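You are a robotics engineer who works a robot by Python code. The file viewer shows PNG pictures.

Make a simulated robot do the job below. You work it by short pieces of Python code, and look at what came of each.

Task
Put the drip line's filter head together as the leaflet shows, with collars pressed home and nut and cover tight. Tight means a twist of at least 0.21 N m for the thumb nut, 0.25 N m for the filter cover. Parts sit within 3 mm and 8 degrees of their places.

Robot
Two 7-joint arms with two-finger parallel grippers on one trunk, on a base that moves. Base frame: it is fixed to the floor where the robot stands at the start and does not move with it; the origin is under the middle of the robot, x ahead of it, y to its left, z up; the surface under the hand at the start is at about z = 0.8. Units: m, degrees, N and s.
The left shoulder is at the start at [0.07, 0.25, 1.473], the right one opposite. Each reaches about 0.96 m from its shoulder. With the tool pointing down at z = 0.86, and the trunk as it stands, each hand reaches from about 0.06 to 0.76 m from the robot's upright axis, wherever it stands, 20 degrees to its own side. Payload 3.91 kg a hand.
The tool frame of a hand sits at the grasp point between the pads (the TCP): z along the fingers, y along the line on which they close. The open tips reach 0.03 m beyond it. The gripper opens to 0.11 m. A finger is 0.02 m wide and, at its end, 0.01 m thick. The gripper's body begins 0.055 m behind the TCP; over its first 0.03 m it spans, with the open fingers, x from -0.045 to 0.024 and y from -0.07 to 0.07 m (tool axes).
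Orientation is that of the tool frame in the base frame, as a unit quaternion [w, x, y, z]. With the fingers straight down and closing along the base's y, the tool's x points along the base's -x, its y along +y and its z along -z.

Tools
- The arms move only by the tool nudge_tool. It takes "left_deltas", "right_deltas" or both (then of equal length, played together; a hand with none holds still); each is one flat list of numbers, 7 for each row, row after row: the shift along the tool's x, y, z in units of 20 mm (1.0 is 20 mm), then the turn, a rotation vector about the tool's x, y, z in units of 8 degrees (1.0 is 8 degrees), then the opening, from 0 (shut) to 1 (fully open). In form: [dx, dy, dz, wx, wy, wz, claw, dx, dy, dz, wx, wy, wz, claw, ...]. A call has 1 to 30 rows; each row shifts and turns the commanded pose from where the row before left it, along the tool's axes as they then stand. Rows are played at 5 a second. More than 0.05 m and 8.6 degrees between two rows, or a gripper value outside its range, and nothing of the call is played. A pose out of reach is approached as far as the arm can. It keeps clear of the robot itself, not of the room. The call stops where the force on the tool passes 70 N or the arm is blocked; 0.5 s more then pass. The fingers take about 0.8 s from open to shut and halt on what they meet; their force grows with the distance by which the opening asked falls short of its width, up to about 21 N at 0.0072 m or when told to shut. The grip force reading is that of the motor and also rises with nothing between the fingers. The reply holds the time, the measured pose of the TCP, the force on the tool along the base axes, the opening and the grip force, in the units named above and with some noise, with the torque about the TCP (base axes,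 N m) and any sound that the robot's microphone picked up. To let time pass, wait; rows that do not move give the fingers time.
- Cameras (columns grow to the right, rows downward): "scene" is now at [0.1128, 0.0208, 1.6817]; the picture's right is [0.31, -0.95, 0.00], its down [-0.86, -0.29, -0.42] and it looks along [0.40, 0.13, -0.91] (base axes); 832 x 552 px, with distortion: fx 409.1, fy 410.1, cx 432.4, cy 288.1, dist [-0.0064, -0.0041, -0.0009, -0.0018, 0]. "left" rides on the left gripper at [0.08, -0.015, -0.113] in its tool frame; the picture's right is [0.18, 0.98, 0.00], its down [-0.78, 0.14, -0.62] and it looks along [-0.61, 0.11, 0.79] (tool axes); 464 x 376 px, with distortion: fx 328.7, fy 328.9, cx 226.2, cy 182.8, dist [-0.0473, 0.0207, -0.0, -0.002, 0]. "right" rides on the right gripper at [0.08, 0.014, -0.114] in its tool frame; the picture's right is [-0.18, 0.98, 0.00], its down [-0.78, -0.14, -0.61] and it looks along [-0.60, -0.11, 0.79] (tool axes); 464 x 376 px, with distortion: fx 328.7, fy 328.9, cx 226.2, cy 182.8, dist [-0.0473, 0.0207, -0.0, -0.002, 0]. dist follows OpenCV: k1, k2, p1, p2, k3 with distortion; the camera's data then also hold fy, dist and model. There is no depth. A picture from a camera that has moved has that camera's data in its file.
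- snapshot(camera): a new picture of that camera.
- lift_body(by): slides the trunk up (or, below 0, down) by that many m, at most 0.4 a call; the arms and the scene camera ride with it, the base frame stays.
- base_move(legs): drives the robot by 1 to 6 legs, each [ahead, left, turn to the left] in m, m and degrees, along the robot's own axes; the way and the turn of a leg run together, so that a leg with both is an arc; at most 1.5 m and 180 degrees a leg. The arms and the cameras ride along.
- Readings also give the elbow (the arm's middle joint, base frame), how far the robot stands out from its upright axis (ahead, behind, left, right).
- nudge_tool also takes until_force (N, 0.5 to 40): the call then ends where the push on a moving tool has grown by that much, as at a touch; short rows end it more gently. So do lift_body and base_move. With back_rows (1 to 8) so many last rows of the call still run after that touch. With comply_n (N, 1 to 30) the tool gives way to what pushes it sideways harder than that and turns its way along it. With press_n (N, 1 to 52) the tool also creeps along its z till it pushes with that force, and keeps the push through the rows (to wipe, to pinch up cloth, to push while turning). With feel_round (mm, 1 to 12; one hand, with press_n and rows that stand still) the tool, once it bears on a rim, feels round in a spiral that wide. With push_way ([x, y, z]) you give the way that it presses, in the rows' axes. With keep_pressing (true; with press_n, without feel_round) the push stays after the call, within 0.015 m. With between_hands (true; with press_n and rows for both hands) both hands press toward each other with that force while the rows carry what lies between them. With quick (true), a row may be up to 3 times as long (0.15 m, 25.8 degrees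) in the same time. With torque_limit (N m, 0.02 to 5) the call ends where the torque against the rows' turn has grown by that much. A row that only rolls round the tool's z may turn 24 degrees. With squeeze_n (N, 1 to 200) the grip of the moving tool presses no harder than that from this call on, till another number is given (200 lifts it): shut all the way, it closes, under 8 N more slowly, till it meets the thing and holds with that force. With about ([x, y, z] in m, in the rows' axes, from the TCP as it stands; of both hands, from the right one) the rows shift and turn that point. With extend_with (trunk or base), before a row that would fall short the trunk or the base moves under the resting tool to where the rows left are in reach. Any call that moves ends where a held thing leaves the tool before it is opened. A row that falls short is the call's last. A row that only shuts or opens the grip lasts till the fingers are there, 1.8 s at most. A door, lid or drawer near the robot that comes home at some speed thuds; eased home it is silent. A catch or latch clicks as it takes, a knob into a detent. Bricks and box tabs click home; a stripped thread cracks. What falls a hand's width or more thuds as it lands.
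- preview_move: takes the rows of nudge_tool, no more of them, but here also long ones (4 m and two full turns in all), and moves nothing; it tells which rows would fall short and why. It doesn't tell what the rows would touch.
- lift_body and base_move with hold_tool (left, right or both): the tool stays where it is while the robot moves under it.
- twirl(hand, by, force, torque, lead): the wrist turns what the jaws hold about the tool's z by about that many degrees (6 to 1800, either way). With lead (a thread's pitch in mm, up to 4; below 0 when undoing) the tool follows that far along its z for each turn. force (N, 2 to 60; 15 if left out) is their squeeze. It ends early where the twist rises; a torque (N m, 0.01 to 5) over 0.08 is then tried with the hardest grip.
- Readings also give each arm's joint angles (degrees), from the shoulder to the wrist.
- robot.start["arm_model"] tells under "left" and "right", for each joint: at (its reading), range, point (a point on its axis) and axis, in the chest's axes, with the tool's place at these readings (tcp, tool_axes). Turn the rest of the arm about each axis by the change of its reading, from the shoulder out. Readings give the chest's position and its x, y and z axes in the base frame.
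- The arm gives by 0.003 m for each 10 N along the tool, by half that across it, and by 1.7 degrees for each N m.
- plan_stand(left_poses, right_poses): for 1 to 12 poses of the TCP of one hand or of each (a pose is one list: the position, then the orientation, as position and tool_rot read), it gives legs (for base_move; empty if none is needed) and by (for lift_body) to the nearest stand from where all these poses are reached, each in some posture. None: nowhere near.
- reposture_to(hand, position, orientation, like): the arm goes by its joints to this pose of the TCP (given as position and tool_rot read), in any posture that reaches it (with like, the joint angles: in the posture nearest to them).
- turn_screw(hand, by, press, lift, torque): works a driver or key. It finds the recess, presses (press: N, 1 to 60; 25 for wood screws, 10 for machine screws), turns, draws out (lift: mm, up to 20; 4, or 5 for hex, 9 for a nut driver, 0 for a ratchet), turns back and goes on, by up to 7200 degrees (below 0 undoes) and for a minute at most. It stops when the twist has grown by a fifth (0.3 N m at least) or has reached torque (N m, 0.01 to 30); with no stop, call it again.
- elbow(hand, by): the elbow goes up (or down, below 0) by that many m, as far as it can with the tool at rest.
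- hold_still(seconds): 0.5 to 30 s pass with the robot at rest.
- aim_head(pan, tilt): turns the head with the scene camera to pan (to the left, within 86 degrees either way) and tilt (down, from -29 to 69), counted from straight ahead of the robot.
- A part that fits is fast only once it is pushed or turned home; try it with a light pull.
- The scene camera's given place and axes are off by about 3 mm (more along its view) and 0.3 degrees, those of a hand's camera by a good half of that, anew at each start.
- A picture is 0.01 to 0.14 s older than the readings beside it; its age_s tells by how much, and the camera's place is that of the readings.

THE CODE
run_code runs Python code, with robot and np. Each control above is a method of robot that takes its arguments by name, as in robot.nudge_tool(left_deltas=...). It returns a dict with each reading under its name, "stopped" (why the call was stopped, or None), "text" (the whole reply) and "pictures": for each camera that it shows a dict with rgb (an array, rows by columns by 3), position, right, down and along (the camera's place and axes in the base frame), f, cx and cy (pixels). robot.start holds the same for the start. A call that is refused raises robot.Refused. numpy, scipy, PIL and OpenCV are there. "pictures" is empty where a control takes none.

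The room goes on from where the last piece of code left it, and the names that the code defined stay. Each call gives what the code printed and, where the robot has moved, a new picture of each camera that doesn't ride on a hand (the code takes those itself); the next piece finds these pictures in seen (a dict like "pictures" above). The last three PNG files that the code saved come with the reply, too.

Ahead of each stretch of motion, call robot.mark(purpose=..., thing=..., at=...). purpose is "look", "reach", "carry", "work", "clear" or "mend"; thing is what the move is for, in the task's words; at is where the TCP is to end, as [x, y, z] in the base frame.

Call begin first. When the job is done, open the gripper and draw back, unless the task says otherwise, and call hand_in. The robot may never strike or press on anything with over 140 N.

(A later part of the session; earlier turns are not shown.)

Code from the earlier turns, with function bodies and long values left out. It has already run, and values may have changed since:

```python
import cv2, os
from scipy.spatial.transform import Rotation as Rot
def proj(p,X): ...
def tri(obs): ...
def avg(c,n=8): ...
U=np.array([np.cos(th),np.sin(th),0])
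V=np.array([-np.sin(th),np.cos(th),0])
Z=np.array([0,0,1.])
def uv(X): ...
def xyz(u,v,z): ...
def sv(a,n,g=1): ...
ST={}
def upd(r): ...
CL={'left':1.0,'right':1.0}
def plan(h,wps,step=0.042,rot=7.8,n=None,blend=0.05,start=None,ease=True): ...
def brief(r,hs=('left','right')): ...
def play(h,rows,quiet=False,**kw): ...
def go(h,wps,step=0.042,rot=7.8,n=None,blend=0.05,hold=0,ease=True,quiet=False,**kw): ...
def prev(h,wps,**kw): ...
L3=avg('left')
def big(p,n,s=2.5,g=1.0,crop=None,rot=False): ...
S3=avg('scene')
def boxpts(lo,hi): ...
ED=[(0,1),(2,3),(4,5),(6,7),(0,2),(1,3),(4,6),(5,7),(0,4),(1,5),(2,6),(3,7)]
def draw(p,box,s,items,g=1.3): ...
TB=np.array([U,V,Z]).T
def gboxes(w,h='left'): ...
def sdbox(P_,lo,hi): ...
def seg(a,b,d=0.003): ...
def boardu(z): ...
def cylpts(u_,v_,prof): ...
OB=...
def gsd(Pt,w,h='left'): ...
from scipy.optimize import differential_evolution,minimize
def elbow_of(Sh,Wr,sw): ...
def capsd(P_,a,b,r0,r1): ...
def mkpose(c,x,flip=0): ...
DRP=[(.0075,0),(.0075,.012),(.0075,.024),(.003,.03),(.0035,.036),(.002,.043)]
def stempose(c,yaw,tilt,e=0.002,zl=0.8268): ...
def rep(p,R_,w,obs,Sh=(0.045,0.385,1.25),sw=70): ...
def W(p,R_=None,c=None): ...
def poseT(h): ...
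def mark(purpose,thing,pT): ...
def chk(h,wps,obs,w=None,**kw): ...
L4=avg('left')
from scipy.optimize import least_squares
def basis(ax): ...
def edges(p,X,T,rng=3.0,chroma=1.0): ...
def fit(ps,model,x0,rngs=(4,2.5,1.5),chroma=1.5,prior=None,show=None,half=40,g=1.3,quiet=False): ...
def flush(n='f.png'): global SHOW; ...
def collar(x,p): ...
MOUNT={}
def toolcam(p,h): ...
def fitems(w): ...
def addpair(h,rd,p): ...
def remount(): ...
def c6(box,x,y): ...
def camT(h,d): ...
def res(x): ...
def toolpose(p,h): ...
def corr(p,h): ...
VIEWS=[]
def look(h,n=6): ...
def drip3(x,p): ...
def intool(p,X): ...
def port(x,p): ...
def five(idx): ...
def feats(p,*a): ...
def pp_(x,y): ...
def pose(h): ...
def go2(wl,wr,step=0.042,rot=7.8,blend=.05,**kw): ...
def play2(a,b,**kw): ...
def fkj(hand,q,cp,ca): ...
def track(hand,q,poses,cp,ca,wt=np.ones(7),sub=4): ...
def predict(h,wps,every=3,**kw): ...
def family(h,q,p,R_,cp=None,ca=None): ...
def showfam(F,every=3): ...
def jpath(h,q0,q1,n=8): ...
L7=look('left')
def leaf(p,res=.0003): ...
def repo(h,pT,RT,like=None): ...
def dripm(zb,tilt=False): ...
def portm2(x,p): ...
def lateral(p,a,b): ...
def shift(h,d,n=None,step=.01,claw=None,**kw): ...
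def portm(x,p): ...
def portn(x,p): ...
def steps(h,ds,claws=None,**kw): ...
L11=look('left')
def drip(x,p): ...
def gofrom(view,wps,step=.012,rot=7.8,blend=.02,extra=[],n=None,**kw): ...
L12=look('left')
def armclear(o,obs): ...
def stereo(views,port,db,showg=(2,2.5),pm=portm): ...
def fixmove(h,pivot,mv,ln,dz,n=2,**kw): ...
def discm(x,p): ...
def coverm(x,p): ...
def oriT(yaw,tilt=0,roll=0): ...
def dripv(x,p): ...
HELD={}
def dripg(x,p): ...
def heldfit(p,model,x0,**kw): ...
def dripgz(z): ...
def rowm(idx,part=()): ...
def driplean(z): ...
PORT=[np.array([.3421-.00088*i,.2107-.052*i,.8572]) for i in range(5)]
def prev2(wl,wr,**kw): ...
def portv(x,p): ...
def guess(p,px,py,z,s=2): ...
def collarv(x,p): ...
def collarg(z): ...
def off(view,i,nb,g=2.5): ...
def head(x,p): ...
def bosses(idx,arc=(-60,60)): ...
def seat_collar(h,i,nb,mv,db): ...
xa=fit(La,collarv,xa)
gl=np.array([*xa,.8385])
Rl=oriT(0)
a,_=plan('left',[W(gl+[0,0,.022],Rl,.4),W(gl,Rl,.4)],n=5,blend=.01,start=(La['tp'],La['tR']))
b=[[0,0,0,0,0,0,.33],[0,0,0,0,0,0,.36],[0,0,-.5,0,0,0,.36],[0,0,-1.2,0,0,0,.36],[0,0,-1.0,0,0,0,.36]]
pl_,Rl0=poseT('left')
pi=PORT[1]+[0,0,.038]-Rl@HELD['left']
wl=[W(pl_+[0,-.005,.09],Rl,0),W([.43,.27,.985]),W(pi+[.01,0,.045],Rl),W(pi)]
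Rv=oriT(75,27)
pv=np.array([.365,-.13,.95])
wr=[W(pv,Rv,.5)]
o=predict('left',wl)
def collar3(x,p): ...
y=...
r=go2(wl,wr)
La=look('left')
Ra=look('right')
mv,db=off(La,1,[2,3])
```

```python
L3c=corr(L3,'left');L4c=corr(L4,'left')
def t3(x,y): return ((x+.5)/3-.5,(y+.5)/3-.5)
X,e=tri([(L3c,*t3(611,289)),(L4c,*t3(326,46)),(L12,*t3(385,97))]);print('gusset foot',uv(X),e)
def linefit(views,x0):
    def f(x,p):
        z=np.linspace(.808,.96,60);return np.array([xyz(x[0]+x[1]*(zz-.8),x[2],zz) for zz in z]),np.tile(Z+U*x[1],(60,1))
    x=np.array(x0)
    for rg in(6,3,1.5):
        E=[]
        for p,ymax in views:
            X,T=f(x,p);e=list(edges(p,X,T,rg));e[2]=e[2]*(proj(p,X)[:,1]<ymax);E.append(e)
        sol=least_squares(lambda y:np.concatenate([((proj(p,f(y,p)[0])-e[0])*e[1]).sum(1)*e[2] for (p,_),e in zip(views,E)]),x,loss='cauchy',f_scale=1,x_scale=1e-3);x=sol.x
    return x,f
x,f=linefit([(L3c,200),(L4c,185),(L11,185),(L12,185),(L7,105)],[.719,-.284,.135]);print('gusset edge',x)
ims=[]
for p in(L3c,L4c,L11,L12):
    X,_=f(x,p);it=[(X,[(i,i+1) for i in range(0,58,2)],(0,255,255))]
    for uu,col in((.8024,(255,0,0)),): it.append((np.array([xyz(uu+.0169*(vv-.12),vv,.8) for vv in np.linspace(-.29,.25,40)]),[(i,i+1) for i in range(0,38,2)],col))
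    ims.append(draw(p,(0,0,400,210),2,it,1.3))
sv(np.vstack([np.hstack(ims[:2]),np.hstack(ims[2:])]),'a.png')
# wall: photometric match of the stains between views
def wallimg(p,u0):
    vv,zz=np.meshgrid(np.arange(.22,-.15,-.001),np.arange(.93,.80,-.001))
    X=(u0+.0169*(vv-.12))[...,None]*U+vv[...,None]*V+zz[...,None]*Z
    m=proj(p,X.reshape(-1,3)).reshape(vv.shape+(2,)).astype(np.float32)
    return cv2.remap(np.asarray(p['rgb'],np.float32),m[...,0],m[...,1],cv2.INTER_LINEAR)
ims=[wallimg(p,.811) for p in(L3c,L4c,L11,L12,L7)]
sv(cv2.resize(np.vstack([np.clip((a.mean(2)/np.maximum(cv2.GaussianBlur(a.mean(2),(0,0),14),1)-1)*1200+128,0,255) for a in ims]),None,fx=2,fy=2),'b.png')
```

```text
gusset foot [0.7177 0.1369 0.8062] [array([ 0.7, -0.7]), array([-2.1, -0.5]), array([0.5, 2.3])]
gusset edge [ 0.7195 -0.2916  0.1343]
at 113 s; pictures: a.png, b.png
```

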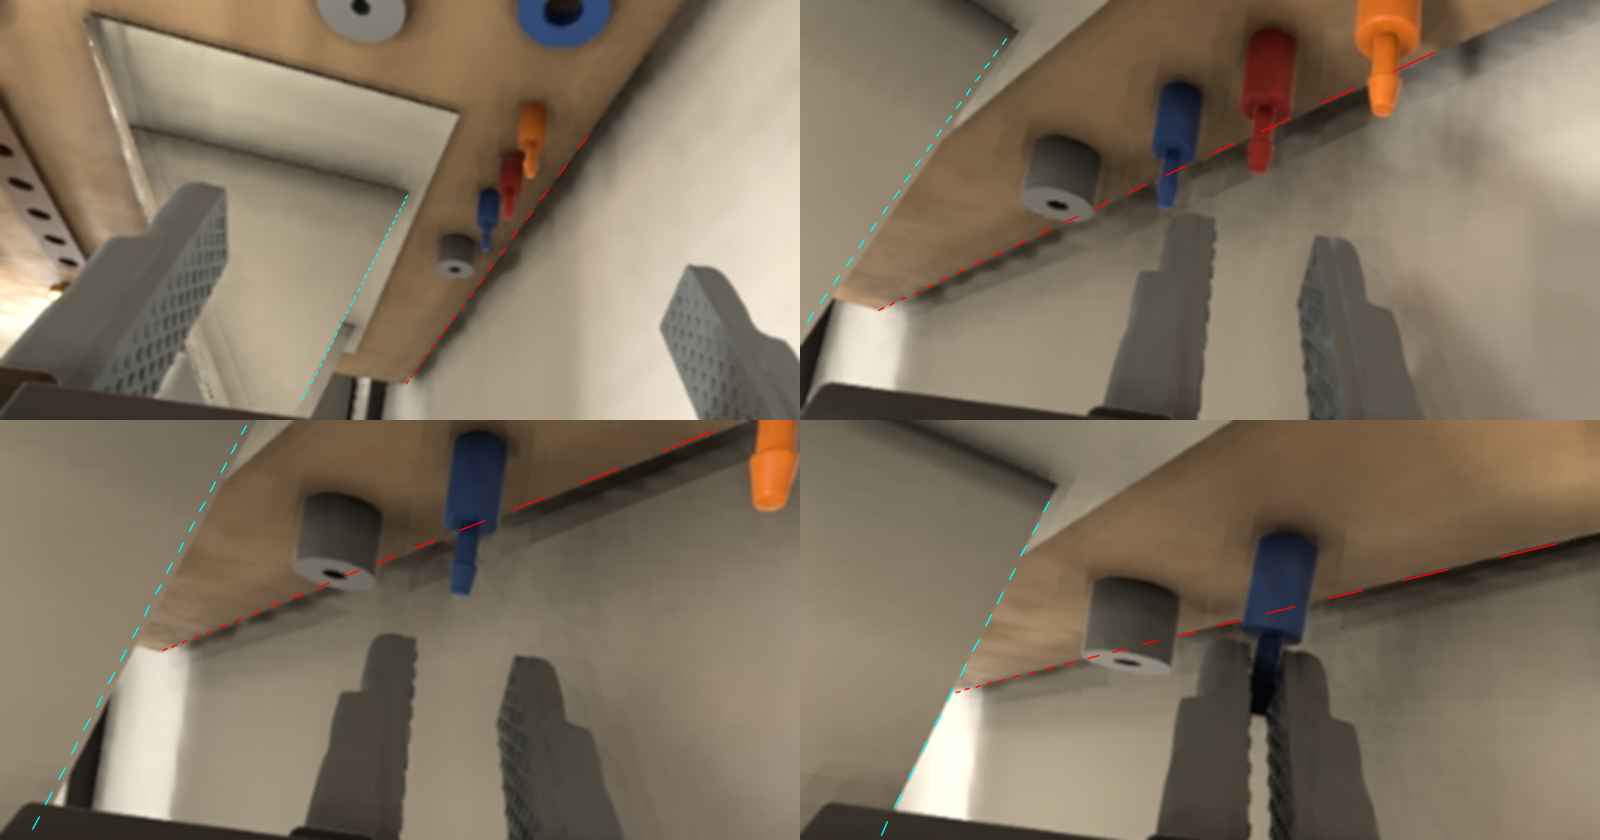

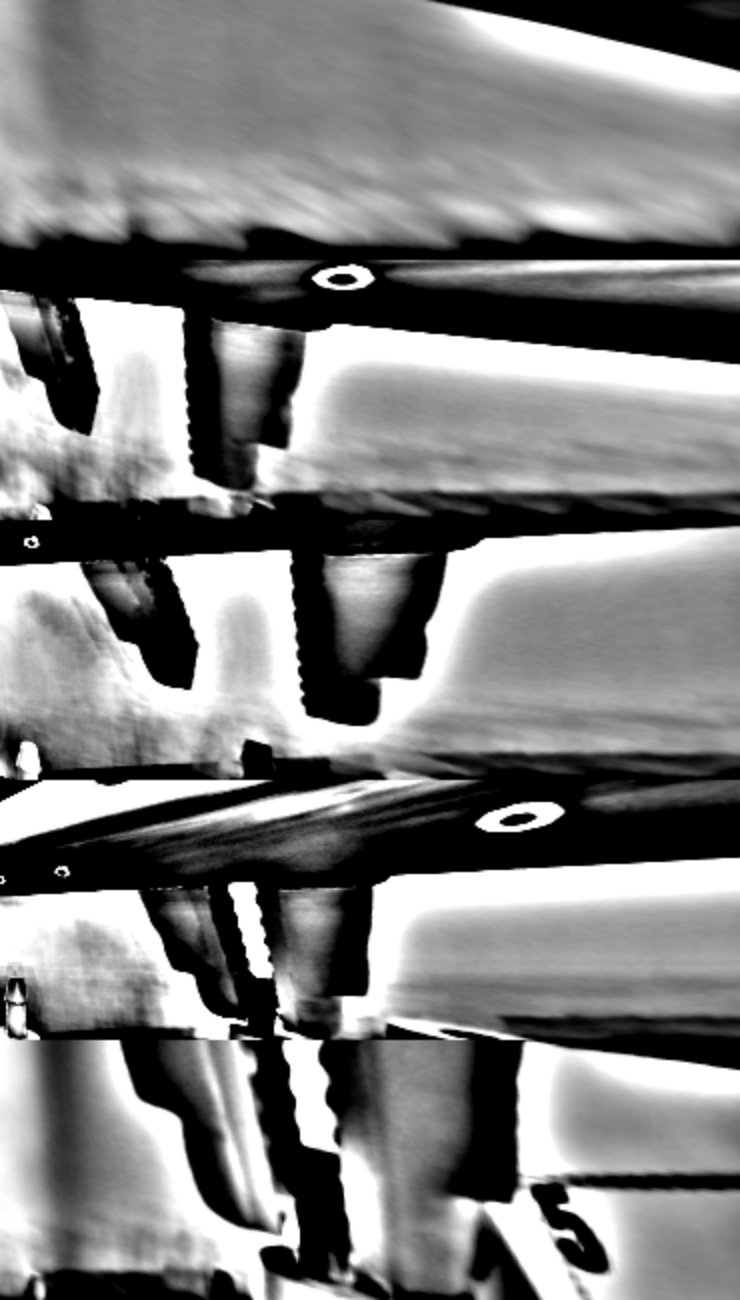

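```python
def leafedges():
    g=lambda z:.7195-(z-.8)*.29
    E=[seg((g(.8),.136,.80),(g(1.02),.136,1.02),.002),seg((g(.8),.130,.80),(g(1.02),.130,1.02)),seg((.54,.222,.806),(.691,.222,1.072)),seg((.691,.222,1.072),(.686,-.205,1.072)),seg((.731,.22,.803),(.724,-.2,.803)),seg((.731,.22,.803),(.54,.222,.803))]
    for z in np.arange(.81,1.07,.012): E.append(seg((boardu(z)+.004,.22,z),(boardu(z),-.2,z),.012))
    for z in np.arange(.81,1.02,.006): E.append(seg((boardu(z),.136,z),(g(z),.136,z),.006))
    return np.vstack(E)
LE=leafedges();OB['leaf']=LE;LEn=LE[(LE[:,1]>.05)]
def clear(p,R_,w,obs,h='left',det=False):
    C=np.vstack([boxpts(*b) for b in gboxes(w,h).values()])@R_.T+p
    wr=p-.19*R_[:,2];wall=lambda v_:.8125+.0169*(v_-.12)
    o={'wall':min((wall(C[:,1])-C[:,0]).min(),wall(wr[1])-wr[0]-.052),'table':min(C[:,2].min(),wr[2]-.052)-.8}
    o['leaf']=gsd(((LEn if p[0]>.68 and p[1]>0 else LE)-p)@R_,w,h).min()
    for k in obs: o[k]=gsd((OB[k]-p)@R_,w,h).min()
    return o
OB['orange']=cylpts(.7705,.2308,DRP);cE=(.7682,.0756)
def tippose(c,yaw,tilt,lean,zt,s_,flip,yo=0):
    R0=oriT(yaw,tilt,0);h_=np.array([np.cos(np.radians(yaw)),np.sin(np.radians(yaw)),0])
    R_=Rot.from_rotvec(h_*np.radians(lean)).as_matrix()@R0@Rot.from_euler('z',flip,degrees=True).as_matrix()
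    return np.array([c[0],c[1],.8+zt])+h_*s_+np.array([-h_[1],h_[0],0])*yo-R_@[0,0,.03],R_
obsE=['orange','bdisc','plate']
for flip,tl in((0,(40,75)),(180,(50,90))):
  for s_ in(.004,0,-.004):
    for ml in(0.001,10):
        def f(x):
            o=clear(*tippose(cE,*x[:4],s_,flip,x[4]),.036,obsE);o['table']+=.003;return -min(o.values())
        r_=differential_evolution(f,[(-95,-60),tl,(-ml,ml),(.008,.019),(-.0015,.0015)],seed=1,maxiter=35,popsize=10,polish=False)
        p,R_=tippose(cE,*r_.x[:4],s_,flip,r_.x[4]);print(flip,s_,np.round(r_.x,4),'wrist',np.round(p-.19*R_[:,2],3),{k:round(float(v)*1000,1) for k,v in clear(p,R_,.036,obsE).items()})
```

```text
0 0.004 [-81.142   60.747   -0.0003   0.0188  -0.0014] wrist [0.738 0.261 0.926] {'wall': -1.2, 'table': -4.2, 'leaf': -1.2, 'orange': 17.8, 'bdisc': 24.9, 'plate': 20.3}
0 0.004 [-85.7067  40.1579   6.5505   0.0188  -0.0007] wrist [0.738 0.212 0.986] {'wall': -0.2, 'table': 9.2, 'leaf': -0.2, 'orange': 22.9, 'bdisc': 68.0, 'plate': 63.4}
0 0 [-80.8779  60.4081   0.0009   0.019   -0.0015] wrist [0.736 0.264 0.928] {'wall': -0.2, 'table': -3.0, 'leaf': -0.2, 'orange': 20.4, 'bdisc': 22.2, 'plate': 18.2}
0 0 [-82.6789  58.9164   4.6598   0.019    0.0012] wrist [0.736 0.261 0.932] {'wall': -0.0, 'table': -1.1, 'leaf': -0.0, 'orange': 14.8, 'bdisc': 19.7, 'plate': 26.5}
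0 -0.004 [-80.1707  60.0539  -0.0007   0.0188  -0.0008] wrist [0.734 0.267 0.929] {'wall': 0.7, 'table': -2.2, 'leaf': 0.7, 'orange': 22.5, 'bdisc': 20.8, 'plate': 15.9}
0 -0.004 [-84.015   58.7304   4.2569   0.0189  -0.0013] wrist [0.738 0.266 0.933] {'wall': 0.9, 'table': -0.5, 'leaf': 0.9, 'orange': 14.2, 'bdisc': 16.2, 'plate': 26.6}
180 0.004 [-81.1484  71.3375  -0.0005   0.0189  -0.001 ] wrist [0.736 0.277 0.889] {'wall': 0.1, 'table': 5.1, 'leaf': 0.1, 'orange': 0.1, 'bdisc': 28.6, 'plate': 39.6}
180 0.004 [-82.1777  72.4692   9.9946   0.0178  -0.0014] wrist [0.727 0.278 0.883] {'wall': 2.9, 'table': -0.8, 'leaf': 1.3, 'orange': 1.4, 'bdisc': 24.0, 'plate': 30.1}
180 0 [-79.5664  71.7291   0.0004   0.0189  -0.0015] wrist [0.729 0.281 0.888] {'wall': 3.6, 'table': 4.4, 'leaf': 1.8, 'orange': 1.8, 'bdisc': 27.9, 'plate': 35.2}
180 0 [-82.1541  70.7692   8.5227   0.0189  -0.0015] wrist [0.728 0.28  0.891] {'wall': 3.6, 'table': 3.6, 'leaf': 3.6, 'orange': 3.7, 'bdisc': 30.8, 'plate': 37.0}
180 -0.004 [-79.5705  69.9833  -0.0001   0.0189  -0.0015] wrist [0.729 0.283 0.894] {'wall': 4.1, 'table': 7.5, 'leaf': 3.9, 'orange': 3.9, 'bdisc': 33.8, 'plate': 40.8}
180 -0.004 [-81.5048  69.7808   8.7951   0.019   -0.0015] wrist [0.724 0.282 0.894] {'wall': 5.6, 'table': 5.2, 'leaf': 5.6, 'orange': 6.1, 'bdisc': 34.4, 'plate': 38.9}
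at 113 s; pictures: none, as the robot has not moved
```

```python
def leanpose(c,yaw,tilt,lean,zt,d,flip,xo=0):
    R0=oriT(yaw,tilt,0);h_=np.array([np.cos(np.radians(yaw)),np.sin(np.radians(yaw)),0])
    R_=Rot.from_rotvec(h_*np.radians(lean)).as_matrix()@R0@Rot.from_euler('z',flip,degrees=True).as_matrix()
    return np.array([c[0],c[1],.8+zt])-R_@[xo,0,d],R_
def fullE(p,R_,w,Sh,sw):
    o=clear(p,R_,w,obsE);wr=p-.19*R_[:,2];E,L_=elbow_of(np.array(Sh),wr,sw)
    o['fore']=capsd(LEn,wr,E,.036,.055).min();o['reach']=.77-L_;return o,wr,E
for Sh in[(.10,.6,1.2),(.2,.7,1.2),(.28,.72,1.2)]:
  for ml in(15,28):
    def f(x):
        o=fullE(*leanpose(cE,*x[:5],0,x[5]),.039,Sh,90)[0];o['table']=o['table']*3+.008;return -min(o.values())
    r_=differential_evolution(f,[(-70,20),(0,50),(-ml,0),(.012,.017),(.022,.028),(-.005,.005)],seed=2,maxiter=40,popsize=10,polish=False)
    p,R_=leanpose(cE,*r_.x[:5],0,r_.x[5]);o,wr,E=fullE(p,R_,.039,Sh,90)
    print(Sh,np.round(r_.x,4),'wrist',np.round(wr,3),'elbow',np.round(E,2),{k:round(float(v)*1000,1) for k,v in o.items() if v<.03})
```

```text
(0.1, 0.6, 1.2) [-56.5297  40.8719 -14.9976   0.0156   0.0279   0.0041] wrist [0.727 0.216 0.977] elbow [0.44 0.42 1.08] {'wall': -0.2, 'table': 2.5, 'leaf': -0.3, 'fore': -0.2, 'reach': 1.4}
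(0.1, 0.6, 1.2) [-42.6982  38.5954 -26.09     0.0169   0.028    0.0049] wrist [0.723 0.221 0.973] elbow [0.45 0.45 1.08] {'wall': 7.3, 'table': -0.5, 'leaf': 6.4, 'fore': 7.3, 'reach': 6.4}
(0.2, 0.7, 1.2) [-49.6205  38.0023 -14.9566   0.0144   0.0244   0.0048] wrist [0.719 0.202 0.98 ] elbow [0.53 0.5  1.09] {'wall': 4.3, 'table': -0.7, 'leaf': 4.3, 'fore': 4.6, 'reach': 18.0}
(0.2, 0.7, 1.2) [-39.8948  35.9137 -23.7075   0.017    0.0279   0.0046] wrist [0.719 0.21  0.981] elbow [0.54 0.51 1.09] {'wall': 9.7, 'table': 0.5, 'leaf': 10.6, 'fore': 11.0, 'reach': 23.5}
(0.28, 0.72, 1.2) [-45.154   34.9779 -14.9696   0.0137   0.0276   0.0035] wrist [0.715 0.195 0.988] elbow [0.62 0.54 1.09] {'wall': 8.3, 'table': 0.5, 'leaf': 8.3, 'fore': 8.6}
(0.28, 0.72, 1.2) [-36.6327  32.919  -22.4065   0.017    0.0279   0.0049] wrist [0.719 0.201 0.989] elbow [0.62 0.54 1.09] {'wall': 11.2, 'table': 1.4, 'leaf': 11.2, 'fore': 13.1}
at 113 s; pictures: none, as the robot has not moved
```

```python
def rakepose(c,yaw,tilt,w,over=.008,dz=0):
    R_=oriT(yaw,tilt,-90);h_=np.array([np.cos(np.radians(yaw)),np.sin(np.radians(yaw)),0])
    return np.array([c[0],c[1],.8225+dz])+.014*h_-R_@[0,w/2+.0105,.03-over],R_
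def fullE(p,R_,w,Sh,sw,obs=obsE):
    o=clear(p,R_,w,obs);wr=p-.19*R_[:,2];E,L_=elbow_of(np.array(Sh),wr,sw)
    o['fore']=capsd(LEn,wr,E,.038,.055).min();o['reach']=.775-L_;return o,wr,E
fmt=lambda o,t=.03:{k:round(float(v)*1000,1) for k,v in o.items() if v<t}
for Sh in[(.045,.385,1.16),(.07,.5,1.16)]:
  out=[]
  for yaw in(-84,-81,-78,-75,-72):
    for tilt in(54,58,62,66):
        for w in(0,.02,.04):
            o=fullE(*rakepose(cE,yaw,tilt,w),w,Sh,90)[0];o['table']+=.005
            o2=fullE(*rakepose((cE[0]-.018,cE[1]+.07),yaw,tilt,w),w,Sh,90)[0];o['orange2']=o2['orange'];o['leaf2']=o2['leaf']
            out.append((min(o.values()),yaw,tilt,w,o))
  out.sort(key=lambda a:-a[0])
  for a in out[:6]: print(Sh,a[1:4],fmt(a[4]))
print('grasp after the rake')
def collarpose(c,yaw,tilt,e=.003,zl=.807):
    return stempose(c,yaw,tilt,e,zl)
for c in[(.755,.125),(.752,.14),(.75,.15),(.75,.165)]:
    out=[]
    for yaw in range(-85,-50,5):
        for tilt in range(30,52,3):
            o=fullE(*collarpose(c,yaw,tilt),.04,(.045,.385,1.16),90)[0];o['table']+=.01;out.append((min(o.values()),yaw,tilt,o))
    a=max(out,key=lambda a:a[0]);print(c,a[1:3],fmt(a[3]))
```

```text
(0.045, 0.385, 1.16) (-81, 66, 0.02) {'wall': 7.1, 'table': 24.2, 'leaf': 4.7, 'fore': 28.2, 'reach': 27.5, 'orange2': 2.8, 'leaf2': 17.5}
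(0.045, 0.385, 1.16) (-81, 66, 0) {'wall': 7.8, 'table': 16.3, 'leaf': 8.0, 'orange': 27.2, 'reach': 26.0, 'orange2': 2.5, 'leaf2': 8.4}
(0.045, 0.385, 1.16) (-84, 66, 0.04) {'wall': 3.9, 'table': 24.2, 'leaf': 5.6, 'fore': 23.3, 'reach': 21.1, 'orange2': 2.2, 'leaf2': 20.1}
(0.045, 0.385, 1.16) (-84, 62, 0.02) {'wall': 3.8, 'table': 23.7, 'leaf': 3.7, 'fore': 19.9, 'reach': 21.0, 'orange2': 2.1, 'leaf2': 20.1}
(0.045, 0.385, 1.16) (-78, 66, 0) {'wall': 10.8, 'table': 16.3, 'leaf': 1.9, 'orange2': 6.7, 'leaf2': 8.5}
(0.045, 0.385, 1.16) (-81, 62, 0) {'wall': 7.0, 'table': 22.6, 'leaf': 1.6, 'fore': 25.4, 'reach': 27.7, 'orange2': 2.5, 'leaf2': 14.6}
(0.07, 0.5, 1.16) (-81, 66, 0.02) {'wall': 7.1, 'table': 24.2, 'leaf': 4.7, 'reach': 20.0, 'orange2': 2.8, 'leaf2': 17.5}
(0.07, 0.5, 1.16) (-81, 66, 0) {'wall': 7.8, 'table': 16.3, 'leaf': 8.0, 'orange': 27.2, 'reach': 19.1, 'orange2': 2.5, 'leaf2': 8.4}
(0.07, 0.5, 1.16) (-84, 66, 0.04) {'wall': 3.9, 'table': 24.2, 'leaf': 5.6, 'reach': 13.5, 'orange2': 2.2, 'leaf2': 20.1}
(0.07, 0.5, 1.16) (-84, 62, 0.02) {'wall': 3.8, 'table': 23.7, 'leaf': 3.7, 'fore': 29.2, 'reach': 12.9, 'orange2': 2.1, 'leaf2': 20.1}
(0.07, 0.5, 1.16) (-78, 66, 0) {'wall': 10.8, 'table': 16.3, 'leaf': 1.9, 'reach': 26.5, 'orange2': 6.7, 'leaf2': 8.5}
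(0.07, 0.5, 1.16) (-81, 62, 0) {'wall': 7.0, 'table': 22.6, 'leaf': 1.6, 'reach': 19.8, 'orange2': 2.5, 'leaf2': 14.6}
grasp after the rake
(0.755, 0.125) (-80, 36) {'wall': 6.5, 'table': 17.0, 'leaf': 4.2, 'fore': 22.8}
(0.752, 0.14) (-85, 36) {'wall': 6.8, 'table': 17.0, 'leaf': 4.3}
(0.75, 0.15) (-65, 45) {'wall': 29.0, 'table': 17.0, 'leaf': 4.2, 'orange': 15.8, 'plate': 27.5}
(0.75, 0.165) (-65, 30) {'wall': 19.2, 'table': 17.0, 'leaf': 4.2, 'orange': 23.5, 'fore': 20.2}
at 113 s; pictures: none, as the robot has not moved
```

```python
def gboxes(w,h='left'):
    B={}
    for k,sg in (('a',1),('b',-1)):
        def yy(a,b): return sorted([sg*(w/2+a),sg*(w/2+b)])
        y=yy(0,.0105);B['tip'+k]=((-.01,y[0],0.0),(.01,y[1],.03))
        y=yy(0,.016);B['fin'+k]=((-.0105,y[0],-.055),(.0105,y[1],0.002))
    B['body']=((-.0235,-.057,-.096),(.0235,.057,-.055))
    B['motor']=((-.045,-.018,-.095),(-.023,.018,-.06))
    return B
def camgeo(h):
    t,Rm=MOUNT[h];c=t-Rm[:,2]*.009;return c,Rm,np.array([.0115,.0115,.010])
def gsd(Pt,w,h='left'):
    d=np.min([sdbox(Pt,*b) for b in gboxes(w,h).values()],0)
    rr=np.hypot(Pt[:,0],Pt[:,1]);q=np.c_[rr-.037,np.abs(Pt[:,2]+.135)-.04]
    d=np.minimum(d,np.linalg.norm(np.maximum(q,0),axis=1)+np.minimum(q.max(1),0))
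    c,Rm,e=camgeo(h);d=np.minimum(d,sdbox((Pt-c)@Rm,-e,e))
    d=np.minimum(d,capsd(Pt,c+[0,0,-.008],np.array([.03,0,-.128]),.008,.008))
    return np.minimum(d,np.linalg.norm(Pt-[0,0,-.19],axis=1)-.052)
def gcorners(w,h):
    c,Rm,e=camgeo(h);return np.vstack([boxpts(*b) for b in gboxes(w,h).values()]+[boxpts(-e,e)@Rm.T+c])
LEn=LE[(LE[:,1]>.05)&(LE[:,2]>.8035)]
def clear(p,R_,w,obs,h='left',det=False):
    C=gcorners(w,h)@R_.T+p
    wr=p-.19*R_[:,2];wall=lambda v_:.8125+.0169*(v_-.12)
    o={'wall':min((wall(C[:,1])-C[:,0]).min(),wall(wr[1])-wr[0]-.052),'table':min(C[:,2].min(),wr[2]-.052)-.8}
    o['leaf']=gsd(((LEn if p[0]>.68 and p[1]>0 else LE)-p)@R_,w,h).min()
    for k in obs: o[k]=gsd((OB[k]-p)@R_,w,h).min()
    return o
def gitems(h,p,R_,w):
    c,Rm,e=camgeo(h)
    return [(boxpts(*b)@R_.T+p,ED,(255,255,0)) for b in gboxes(w,h).values()]+[((boxpts(-e,e)@Rm.T+c)@R_.T+p,ED,(255,0,0))]
S7=avg('scene')
sv(np.hstack([draw(S3,(340,35,460,185),6,gitems('left',L3c['tp'],L3c['tR'],.11)),draw(S7,(630,300,790,450),6,gitems('right',*pose('right'),.055),1.8)]),'a.png')
Sh=(.045,.385,1.16);out=[]
for yaw in(-83,-81,-79,-77,-75):
    for tilt in(56,59,62,65,68):
        o=fullE(*rakepose(cE,yaw,tilt,0,.007),0,Sh,90)[0];o['table']+=.005
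        out.append((min(o.values()),yaw,tilt,o))
out.sort(key=lambda a:-a[0])
for a in out[:8]: print(a[1:3],fmt(a[3]))
for c in[(.755,.115),(.755,.125),(.752,.135),(.75,.15)]:
    out=[]
    for yaw in range(-85,-50,3):
        for tilt in range(30,56,3):
            o=fullE(*collarpose(c,yaw,tilt),.04,Sh,90)[0];o['table']+=.015;out.append((min(o.values()),yaw,tilt,o))
    a=max(out,key=lambda a:a[0]);print(c,a[1:3],fmt(a[3]))
```

```text
(-79, 68) {'wall': 10.4, 'table': 13.6, 'leaf': 12.1, 'orange': 24.2}
(-77, 68) {'wall': 12.5, 'table': 13.6, 'leaf': 8.6, 'orange': 26.6}
(-81, 68) {'wall': 8.3, 'table': 13.6, 'leaf': 15.7, 'orange': 22.1, 'reach': 25.3}
(-79, 65) {'wall': 9.7, 'table': 18.3, 'leaf': 8.0}
(-81, 65) {'wall': 7.7, 'table': 18.3, 'leaf': 11.2, 'orange': 29.8, 'reach': 26.9}
(-81, 62) {'wall': 7.2, 'table': 23.1, 'leaf': 7.3, 'fore': 26.2, 'reach': 28.1}
(-83, 68) {'wall': 6.2, 'table': 13.6, 'leaf': 19.0, 'orange': 20.3, 'reach': 19.7}
(-83, 65) {'wall': 5.8, 'table': 18.3, 'leaf': 14.8, 'orange': 28.3, 'reach': 21.4}
(0.755, 0.115) (-82, 42) {'wall': 6.6, 'table': 22.0, 'leaf': 5.0}
(0.755, 0.125) (-82, 54) {'wall': 9.4, 'table': 22.0, 'leaf': 7.0, 'orange': 14.8, 'bdisc': 17.1, 'plate': 21.4}
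(0.752, 0.135) (-79, 39) {'wall': 11.3, 'table': 22.0, 'leaf': 4.4}
(0.75, 0.15) (-82, 51) {'wall': 14.2, 'table': 22.0, 'leaf': 7.2, 'orange': 7.0, 'bdisc': 23.3}
at 113 s; pictures: a.png
```

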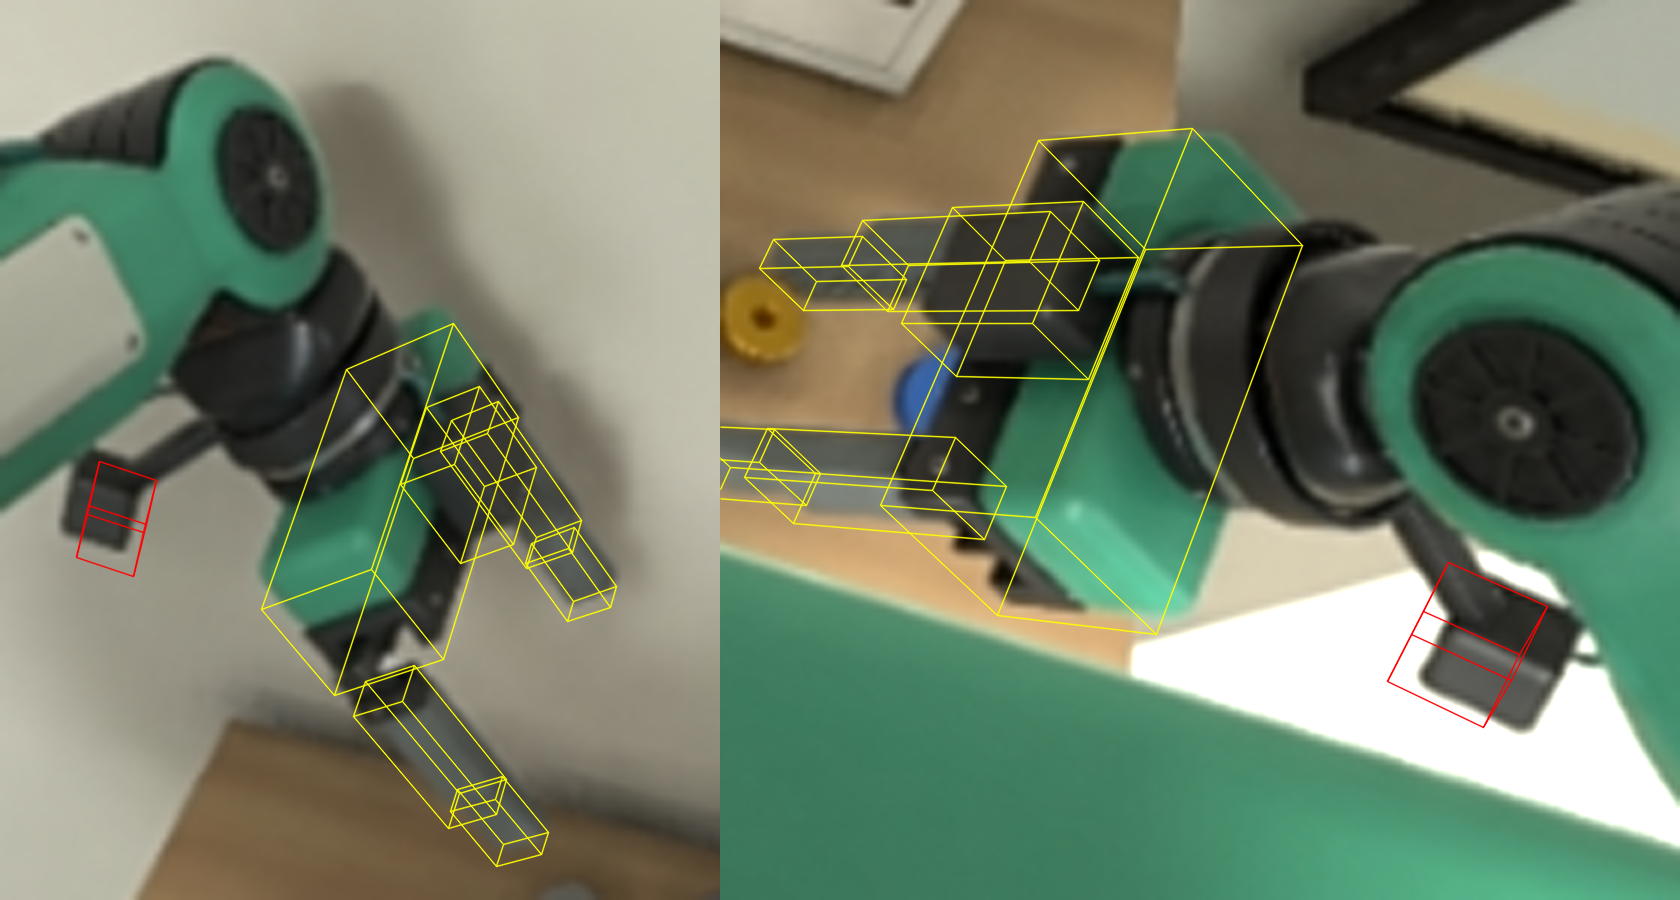

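```python
def camgeo(h):
    t,Rm=MOUNT[h];c=t-Rm[:,2]*.012;return c,Rm,np.array([.0115,.0115,.011])
pl_,Rl0=poseT('left');Rl=oriT(0)
gl=np.array([.7385,.372,.8385])
wl=[W(pl_+[0,0,.07],Rl,.38),W([.52,.28,1.04]),W(gl+[0,0,.262],Rl,.4)]
CL['left']=.38;o=predict('left',wl);armclear(o,['leaf','spindle']);chk('left',wl,['spindle']);prev('left',wl);CL['left']=0
cpl=np.array(ST['chest position'])-[0,0,.22];print(cpl)
oo=track('left',o[-1][0],[(TB@(gl+[0,0,z]),TB@Rl) for z in(.04,.02,0)],cpl,ST['chest axes']);print([(np.round(q),np.round(p[3],3)) for q,p in oo]);armclear(oo,['cover','leaf'])
pr,Rr0=pose('right');q=ST['right_joint angles']
for dz in np.linspace(.02,.22,11): q,pts=track('right',q,[(pr,Rr0)],np.array(ST['chest position'])-[0,0,dz],ST['chest axes'])[0]
print(np.round(q),pts[3]);armclear([(q,pts)],['door'])
```

```text
0 [ 44.  23. -90. 109.  44. -87.  86.] elbow [0.303 0.527 1.137] wrist [0.34  0.159 1.103]
3 [ 51.  29. -83. 112.  54. -91.  81.] elbow [0.325 0.562 1.184] wrist [0.4   0.199 1.177]
6 [ 57.  34. -78. 105.  63. -90.  67.] elbow [0.333 0.595 1.228] wrist [0.492 0.261 1.218]
9 [ 63.  34. -74.  89.  68. -90.  52.] elbow [0.352 0.592 1.26 ] wrist [0.593 0.311 1.25 ]
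12 [ 70.  28. -73.  66.  71. -89.  36.] elbow [0.386 0.555 1.29 ] wrist [0.698 0.355 1.279]
14 [ 73.  24. -73.  54.  72. -89.  28.] elbow [0.403 0.528 1.304] wrist [0.739 0.372 1.291]
arm clearance {'leaf': 182, 'spindle': 128}
clearance {'wall': 26.3}
15 rows: every row is in reach
[-0.0391  0.1322  1.1864]
[(array([ 73.,  24., -73.,  54.,  71., -89.,  28.]), array([0.403, 0.528, 1.083])), (array([ 72.,  23., -73.,  52.,  71., -87.,  27.]), array([0.402, 0.524, 1.075])), (array([ 70.,  22., -73.,  51.,  71., -85.,  27.]), array([0.401, 0.519, 1.066]))]
arm clearance {'cover': 92, 'leaf': 117}
[ 10.  61. -11. 137.  81. -86. -24.] [ 0.0973 -0.4621  0.9931]
arm clearance {'door': 71}
at 113 s; pictures: scene
```

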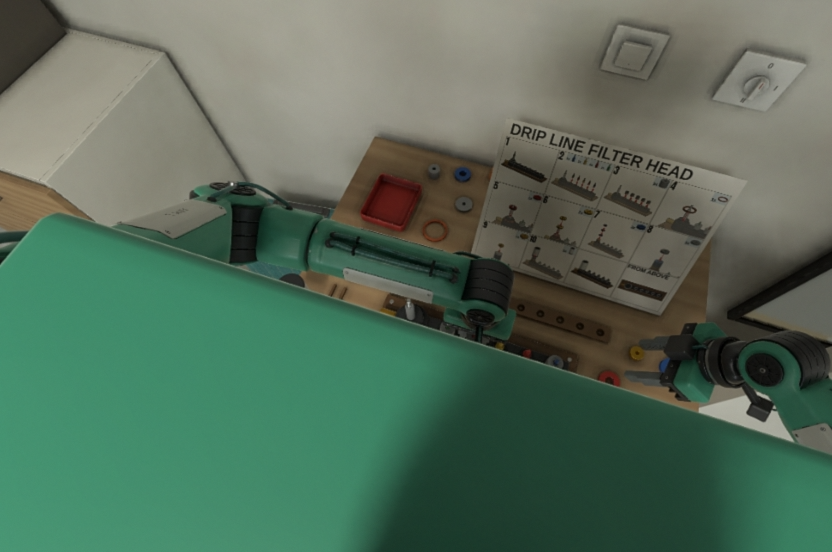

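```python
mark('clear','third collar',pl_+[0,0,.07])
r=play('left',[[0,0,0,0,0,0,.36]],quiet=True)
mark('reach','fourth collar at the back',gl)
r=go('left',wl)
r=upd(robot.lift_body(by=-.22,hold_tool='right'));brief(r);print(uv(np.array(r['left_elbow'])),uv(np.array(r['right_elbow'])),r['chest position'])
La=look('left');xa=fit(La,collarv,gl[:2],rngs=(8,4,2,1.5),show=1);flush();big(La,'l.png',2,1.2,(0,0,464,240))
```

```text
t=117.5 stopped=None
 left uvz=[0.7398 0.37   1.0995] tilt=0.3 F=[0.1, 0.5, 0.3] T=[0.02, -0.01, -0.01] w=0.0444 g=0.0 q=[72.1, 23.8, -70.7, 55.3, 70.1, -89.8, 28.7]
  | left joints allow a turn about the tool's z of: [200.0, -150.0]
t=121.2 stopped=None
 left uvz=[0.7402 0.3699 0.8804] tilt=0.2 F=[0.3, 0.0, 0.1] T=[0.04, 0.02, -0.01] w=0.0444 g=0.1 q=[72.8, 24.0, -72.2, 55.4, 71.3, -89.3, 29.0]
 right uvz=[ 0.3649 -0.1285  0.9503] tilt=27.1 F=[-0.3, -0.6, -0.2] T=[0.04, 0.01, 0.02] w=0.0546 g=0.1 q=[8.3, 61.7, -9.6, 137.9, 81.5, -85.5, -24.3]
[0.4025 0.5342 1.0814] [ 0.0906 -0.4629  1.0002] [-0.0403, 0.1328, 1.1856]
fit [0.7379 0.3691] med res 0.07
at 121 s; pictures: scene, f.png, l.png
```

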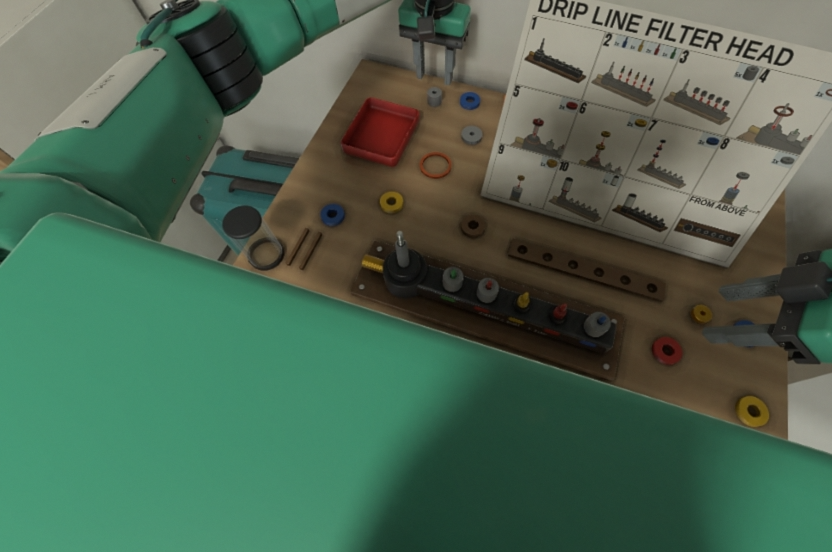

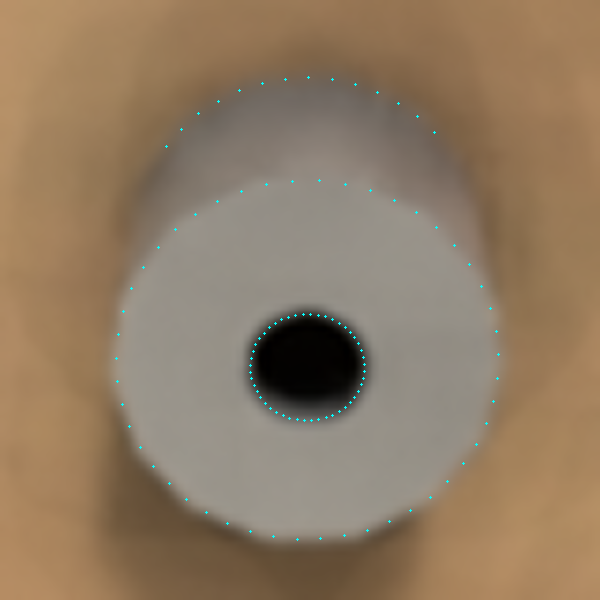

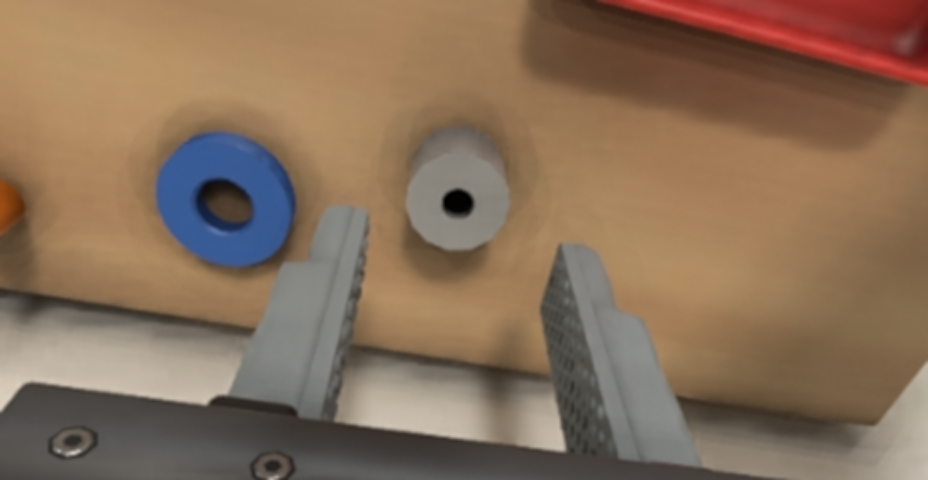

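```python
Lfar=La;S8=avg('scene',8)
gl=np.array([*xa,.8380])
r=gofrom(La,[W(gl+[0,0,.022],Rl,.4),W(gl,Rl,.4)],n=5,blend=.01,extra=[[0]*7])
La=look('left')
y=fit(La,collarg(.8),uv(La['tp'])[:2],show=1,g=1.5);HELD['left']=intool(La,xyz(y[0],y[1],.8));print(HELD['left']*1000);flush()
pl_,Rl0=poseT('left')
pi=PORT[2]+[0,0,.038]-Rl@HELD['left']
wl=[W(pl_+[-.01,0,.09],Rl,0),W([.53,.30,.96]),W(pi+[.03,.03,.04],Rl),W(pi+[0,0,.022]),W(pi)]
o=predict('left',wl+[W(pi-[0,0,.048])]);armclear(o,['cover','spindle','leaf']);chk('left',wl,['cover','spindle'],w=.028);prev('left',wl+[W(pi-[0,0,.048])])
```

```text
t=123.1 stopped=None
 left uvz=[0.7358 0.3676 0.8361] tilt=0.2 F=[-0.2, -0.8, 0.7] T=[0.02, 0.01, 0.01] w=0.0280 g=21.0 q=[69.5, 23.0, -72.6, 53.5, 69.4, -85.6, 28.4]
  | left joints allow a turn about the tool's z of: [200.0, -150.0]
fit [0.7365 0.3675] med res 0.10
[-0.5809 -0.0148 36.5862]
0 [ 71.  23. -72.  54.  70. -88.  28.] elbow [0.399 0.526 1.07 ] wrist [0.733 0.367 1.048]
3 [ 73.  31. -70.  77.  73. -97.  42.] elbow [0.38  0.578 1.089] wrist [0.667 0.347 1.126]
6 [  70.   37.  -69.  101.   76. -101.   60.] elbow [0.355 0.612 1.079] wrist [0.555 0.307 1.145]
9 [  69.   32.  -70.  115.   77. -105.   78.] elbow [0.371 0.579 1.065] wrist [0.463 0.232 1.155]
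12 [  68.   19.  -73.  121.   77. -108.   97.] elbow [0.401 0.499 1.049] wrist [0.379 0.146 1.161]
15 [  62.   14.  -81.  120.   67. -104.  101.] elbow [0.392 0.464 1.007] wrist [0.34  0.107 1.09 ]
16 [  61.   14.  -83.  120.   65. -103.  100.] elbow [0.388 0.467 1.   ] wrist [0.34  0.107 1.074]
arm clearance {'cover': 37, 'spindle': 45, 'leaf': 99}
clearance {'wall': 30.1, 'table': 14.0}
17 rows: every row is in reach
at 123 s; pictures: scene, f.png
```

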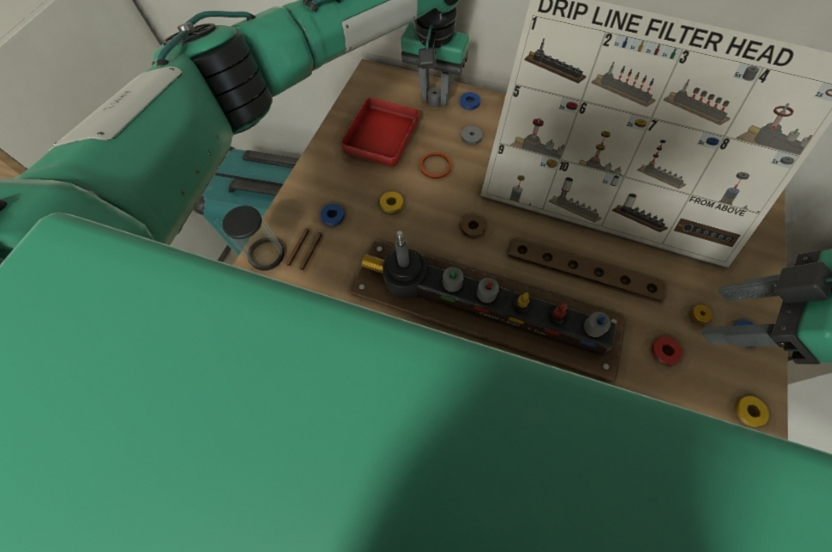

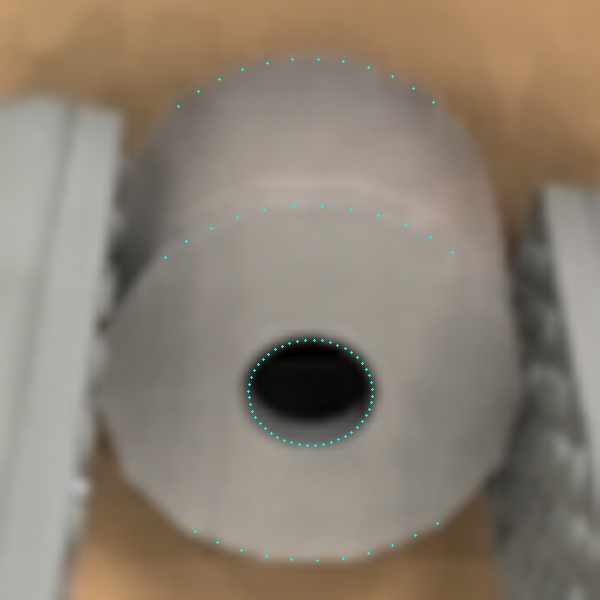

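```python
mark('carry','fourth collar onto the yellow dripper',pi-[0,0,.048])
r=go('left',wl);print(uv(np.array(r['left_elbow'])))
La=look('left');mv,db=off(La,2,[3]);flush()
```

```text
t=126.8 stopped=None
 left uvz=[0.3418 0.11   0.9311] tilt=0.2 F=[0.0, -0.3, 0.3] T=[-0.02, -0.05, -0.02] w=0.0280 g=21.2 q=[74.4, 14.6, -87.2, 122.2, 76.2, -97.1, 106.4]
  | left joints allow a turn about the tool's z of: [280.0, -70.0]
[0.4241 0.4697 1.0831]
fit [0.3432 0.2106] med res 0.01
fit [0.343  0.2112] med res 0.00
fit [0.3434 0.1104] med res 0.00
bottom [0.3433 0.1103 0.8952] move [-2.0698 -3.5382]
at 127 s; pictures: scene, f.png
```

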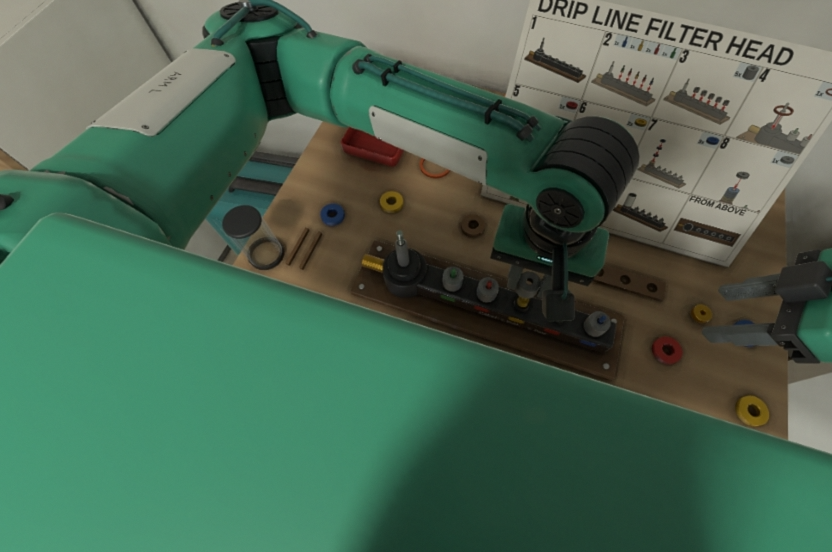

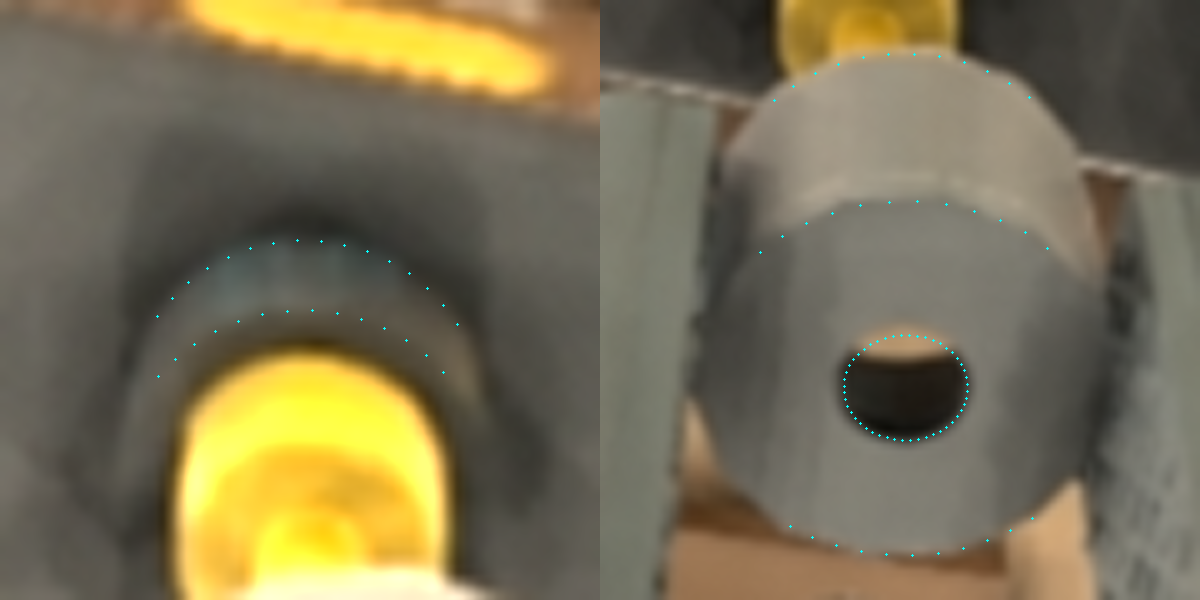

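```python
seat_collar('left',2,[3],mv,db)
```

```text
t=127.8 stopped=None
 left uvz=[0.3382 0.1049 0.9084] tilt=0.1 F=[0.3, -0.2, 0.1] T=[0.01, -0.03, 0.01] w=0.0280 g=20.7 q=[72.4, 13.9, -89.4, 121.4, 73.2, -95.9, 106.5]
  | left joints allow a turn about the tool's z of: [280.0, -70.0]
fit [0.3429 0.2107] med res 0.03
fit [0.343  0.2111] med res 0.02
fit [0.3387 0.1051] med res 0.04
bottom [0.3388 0.1051 0.8713] move [2.4815 1.8225]
at 128 s; pictures: scene, f.png
```

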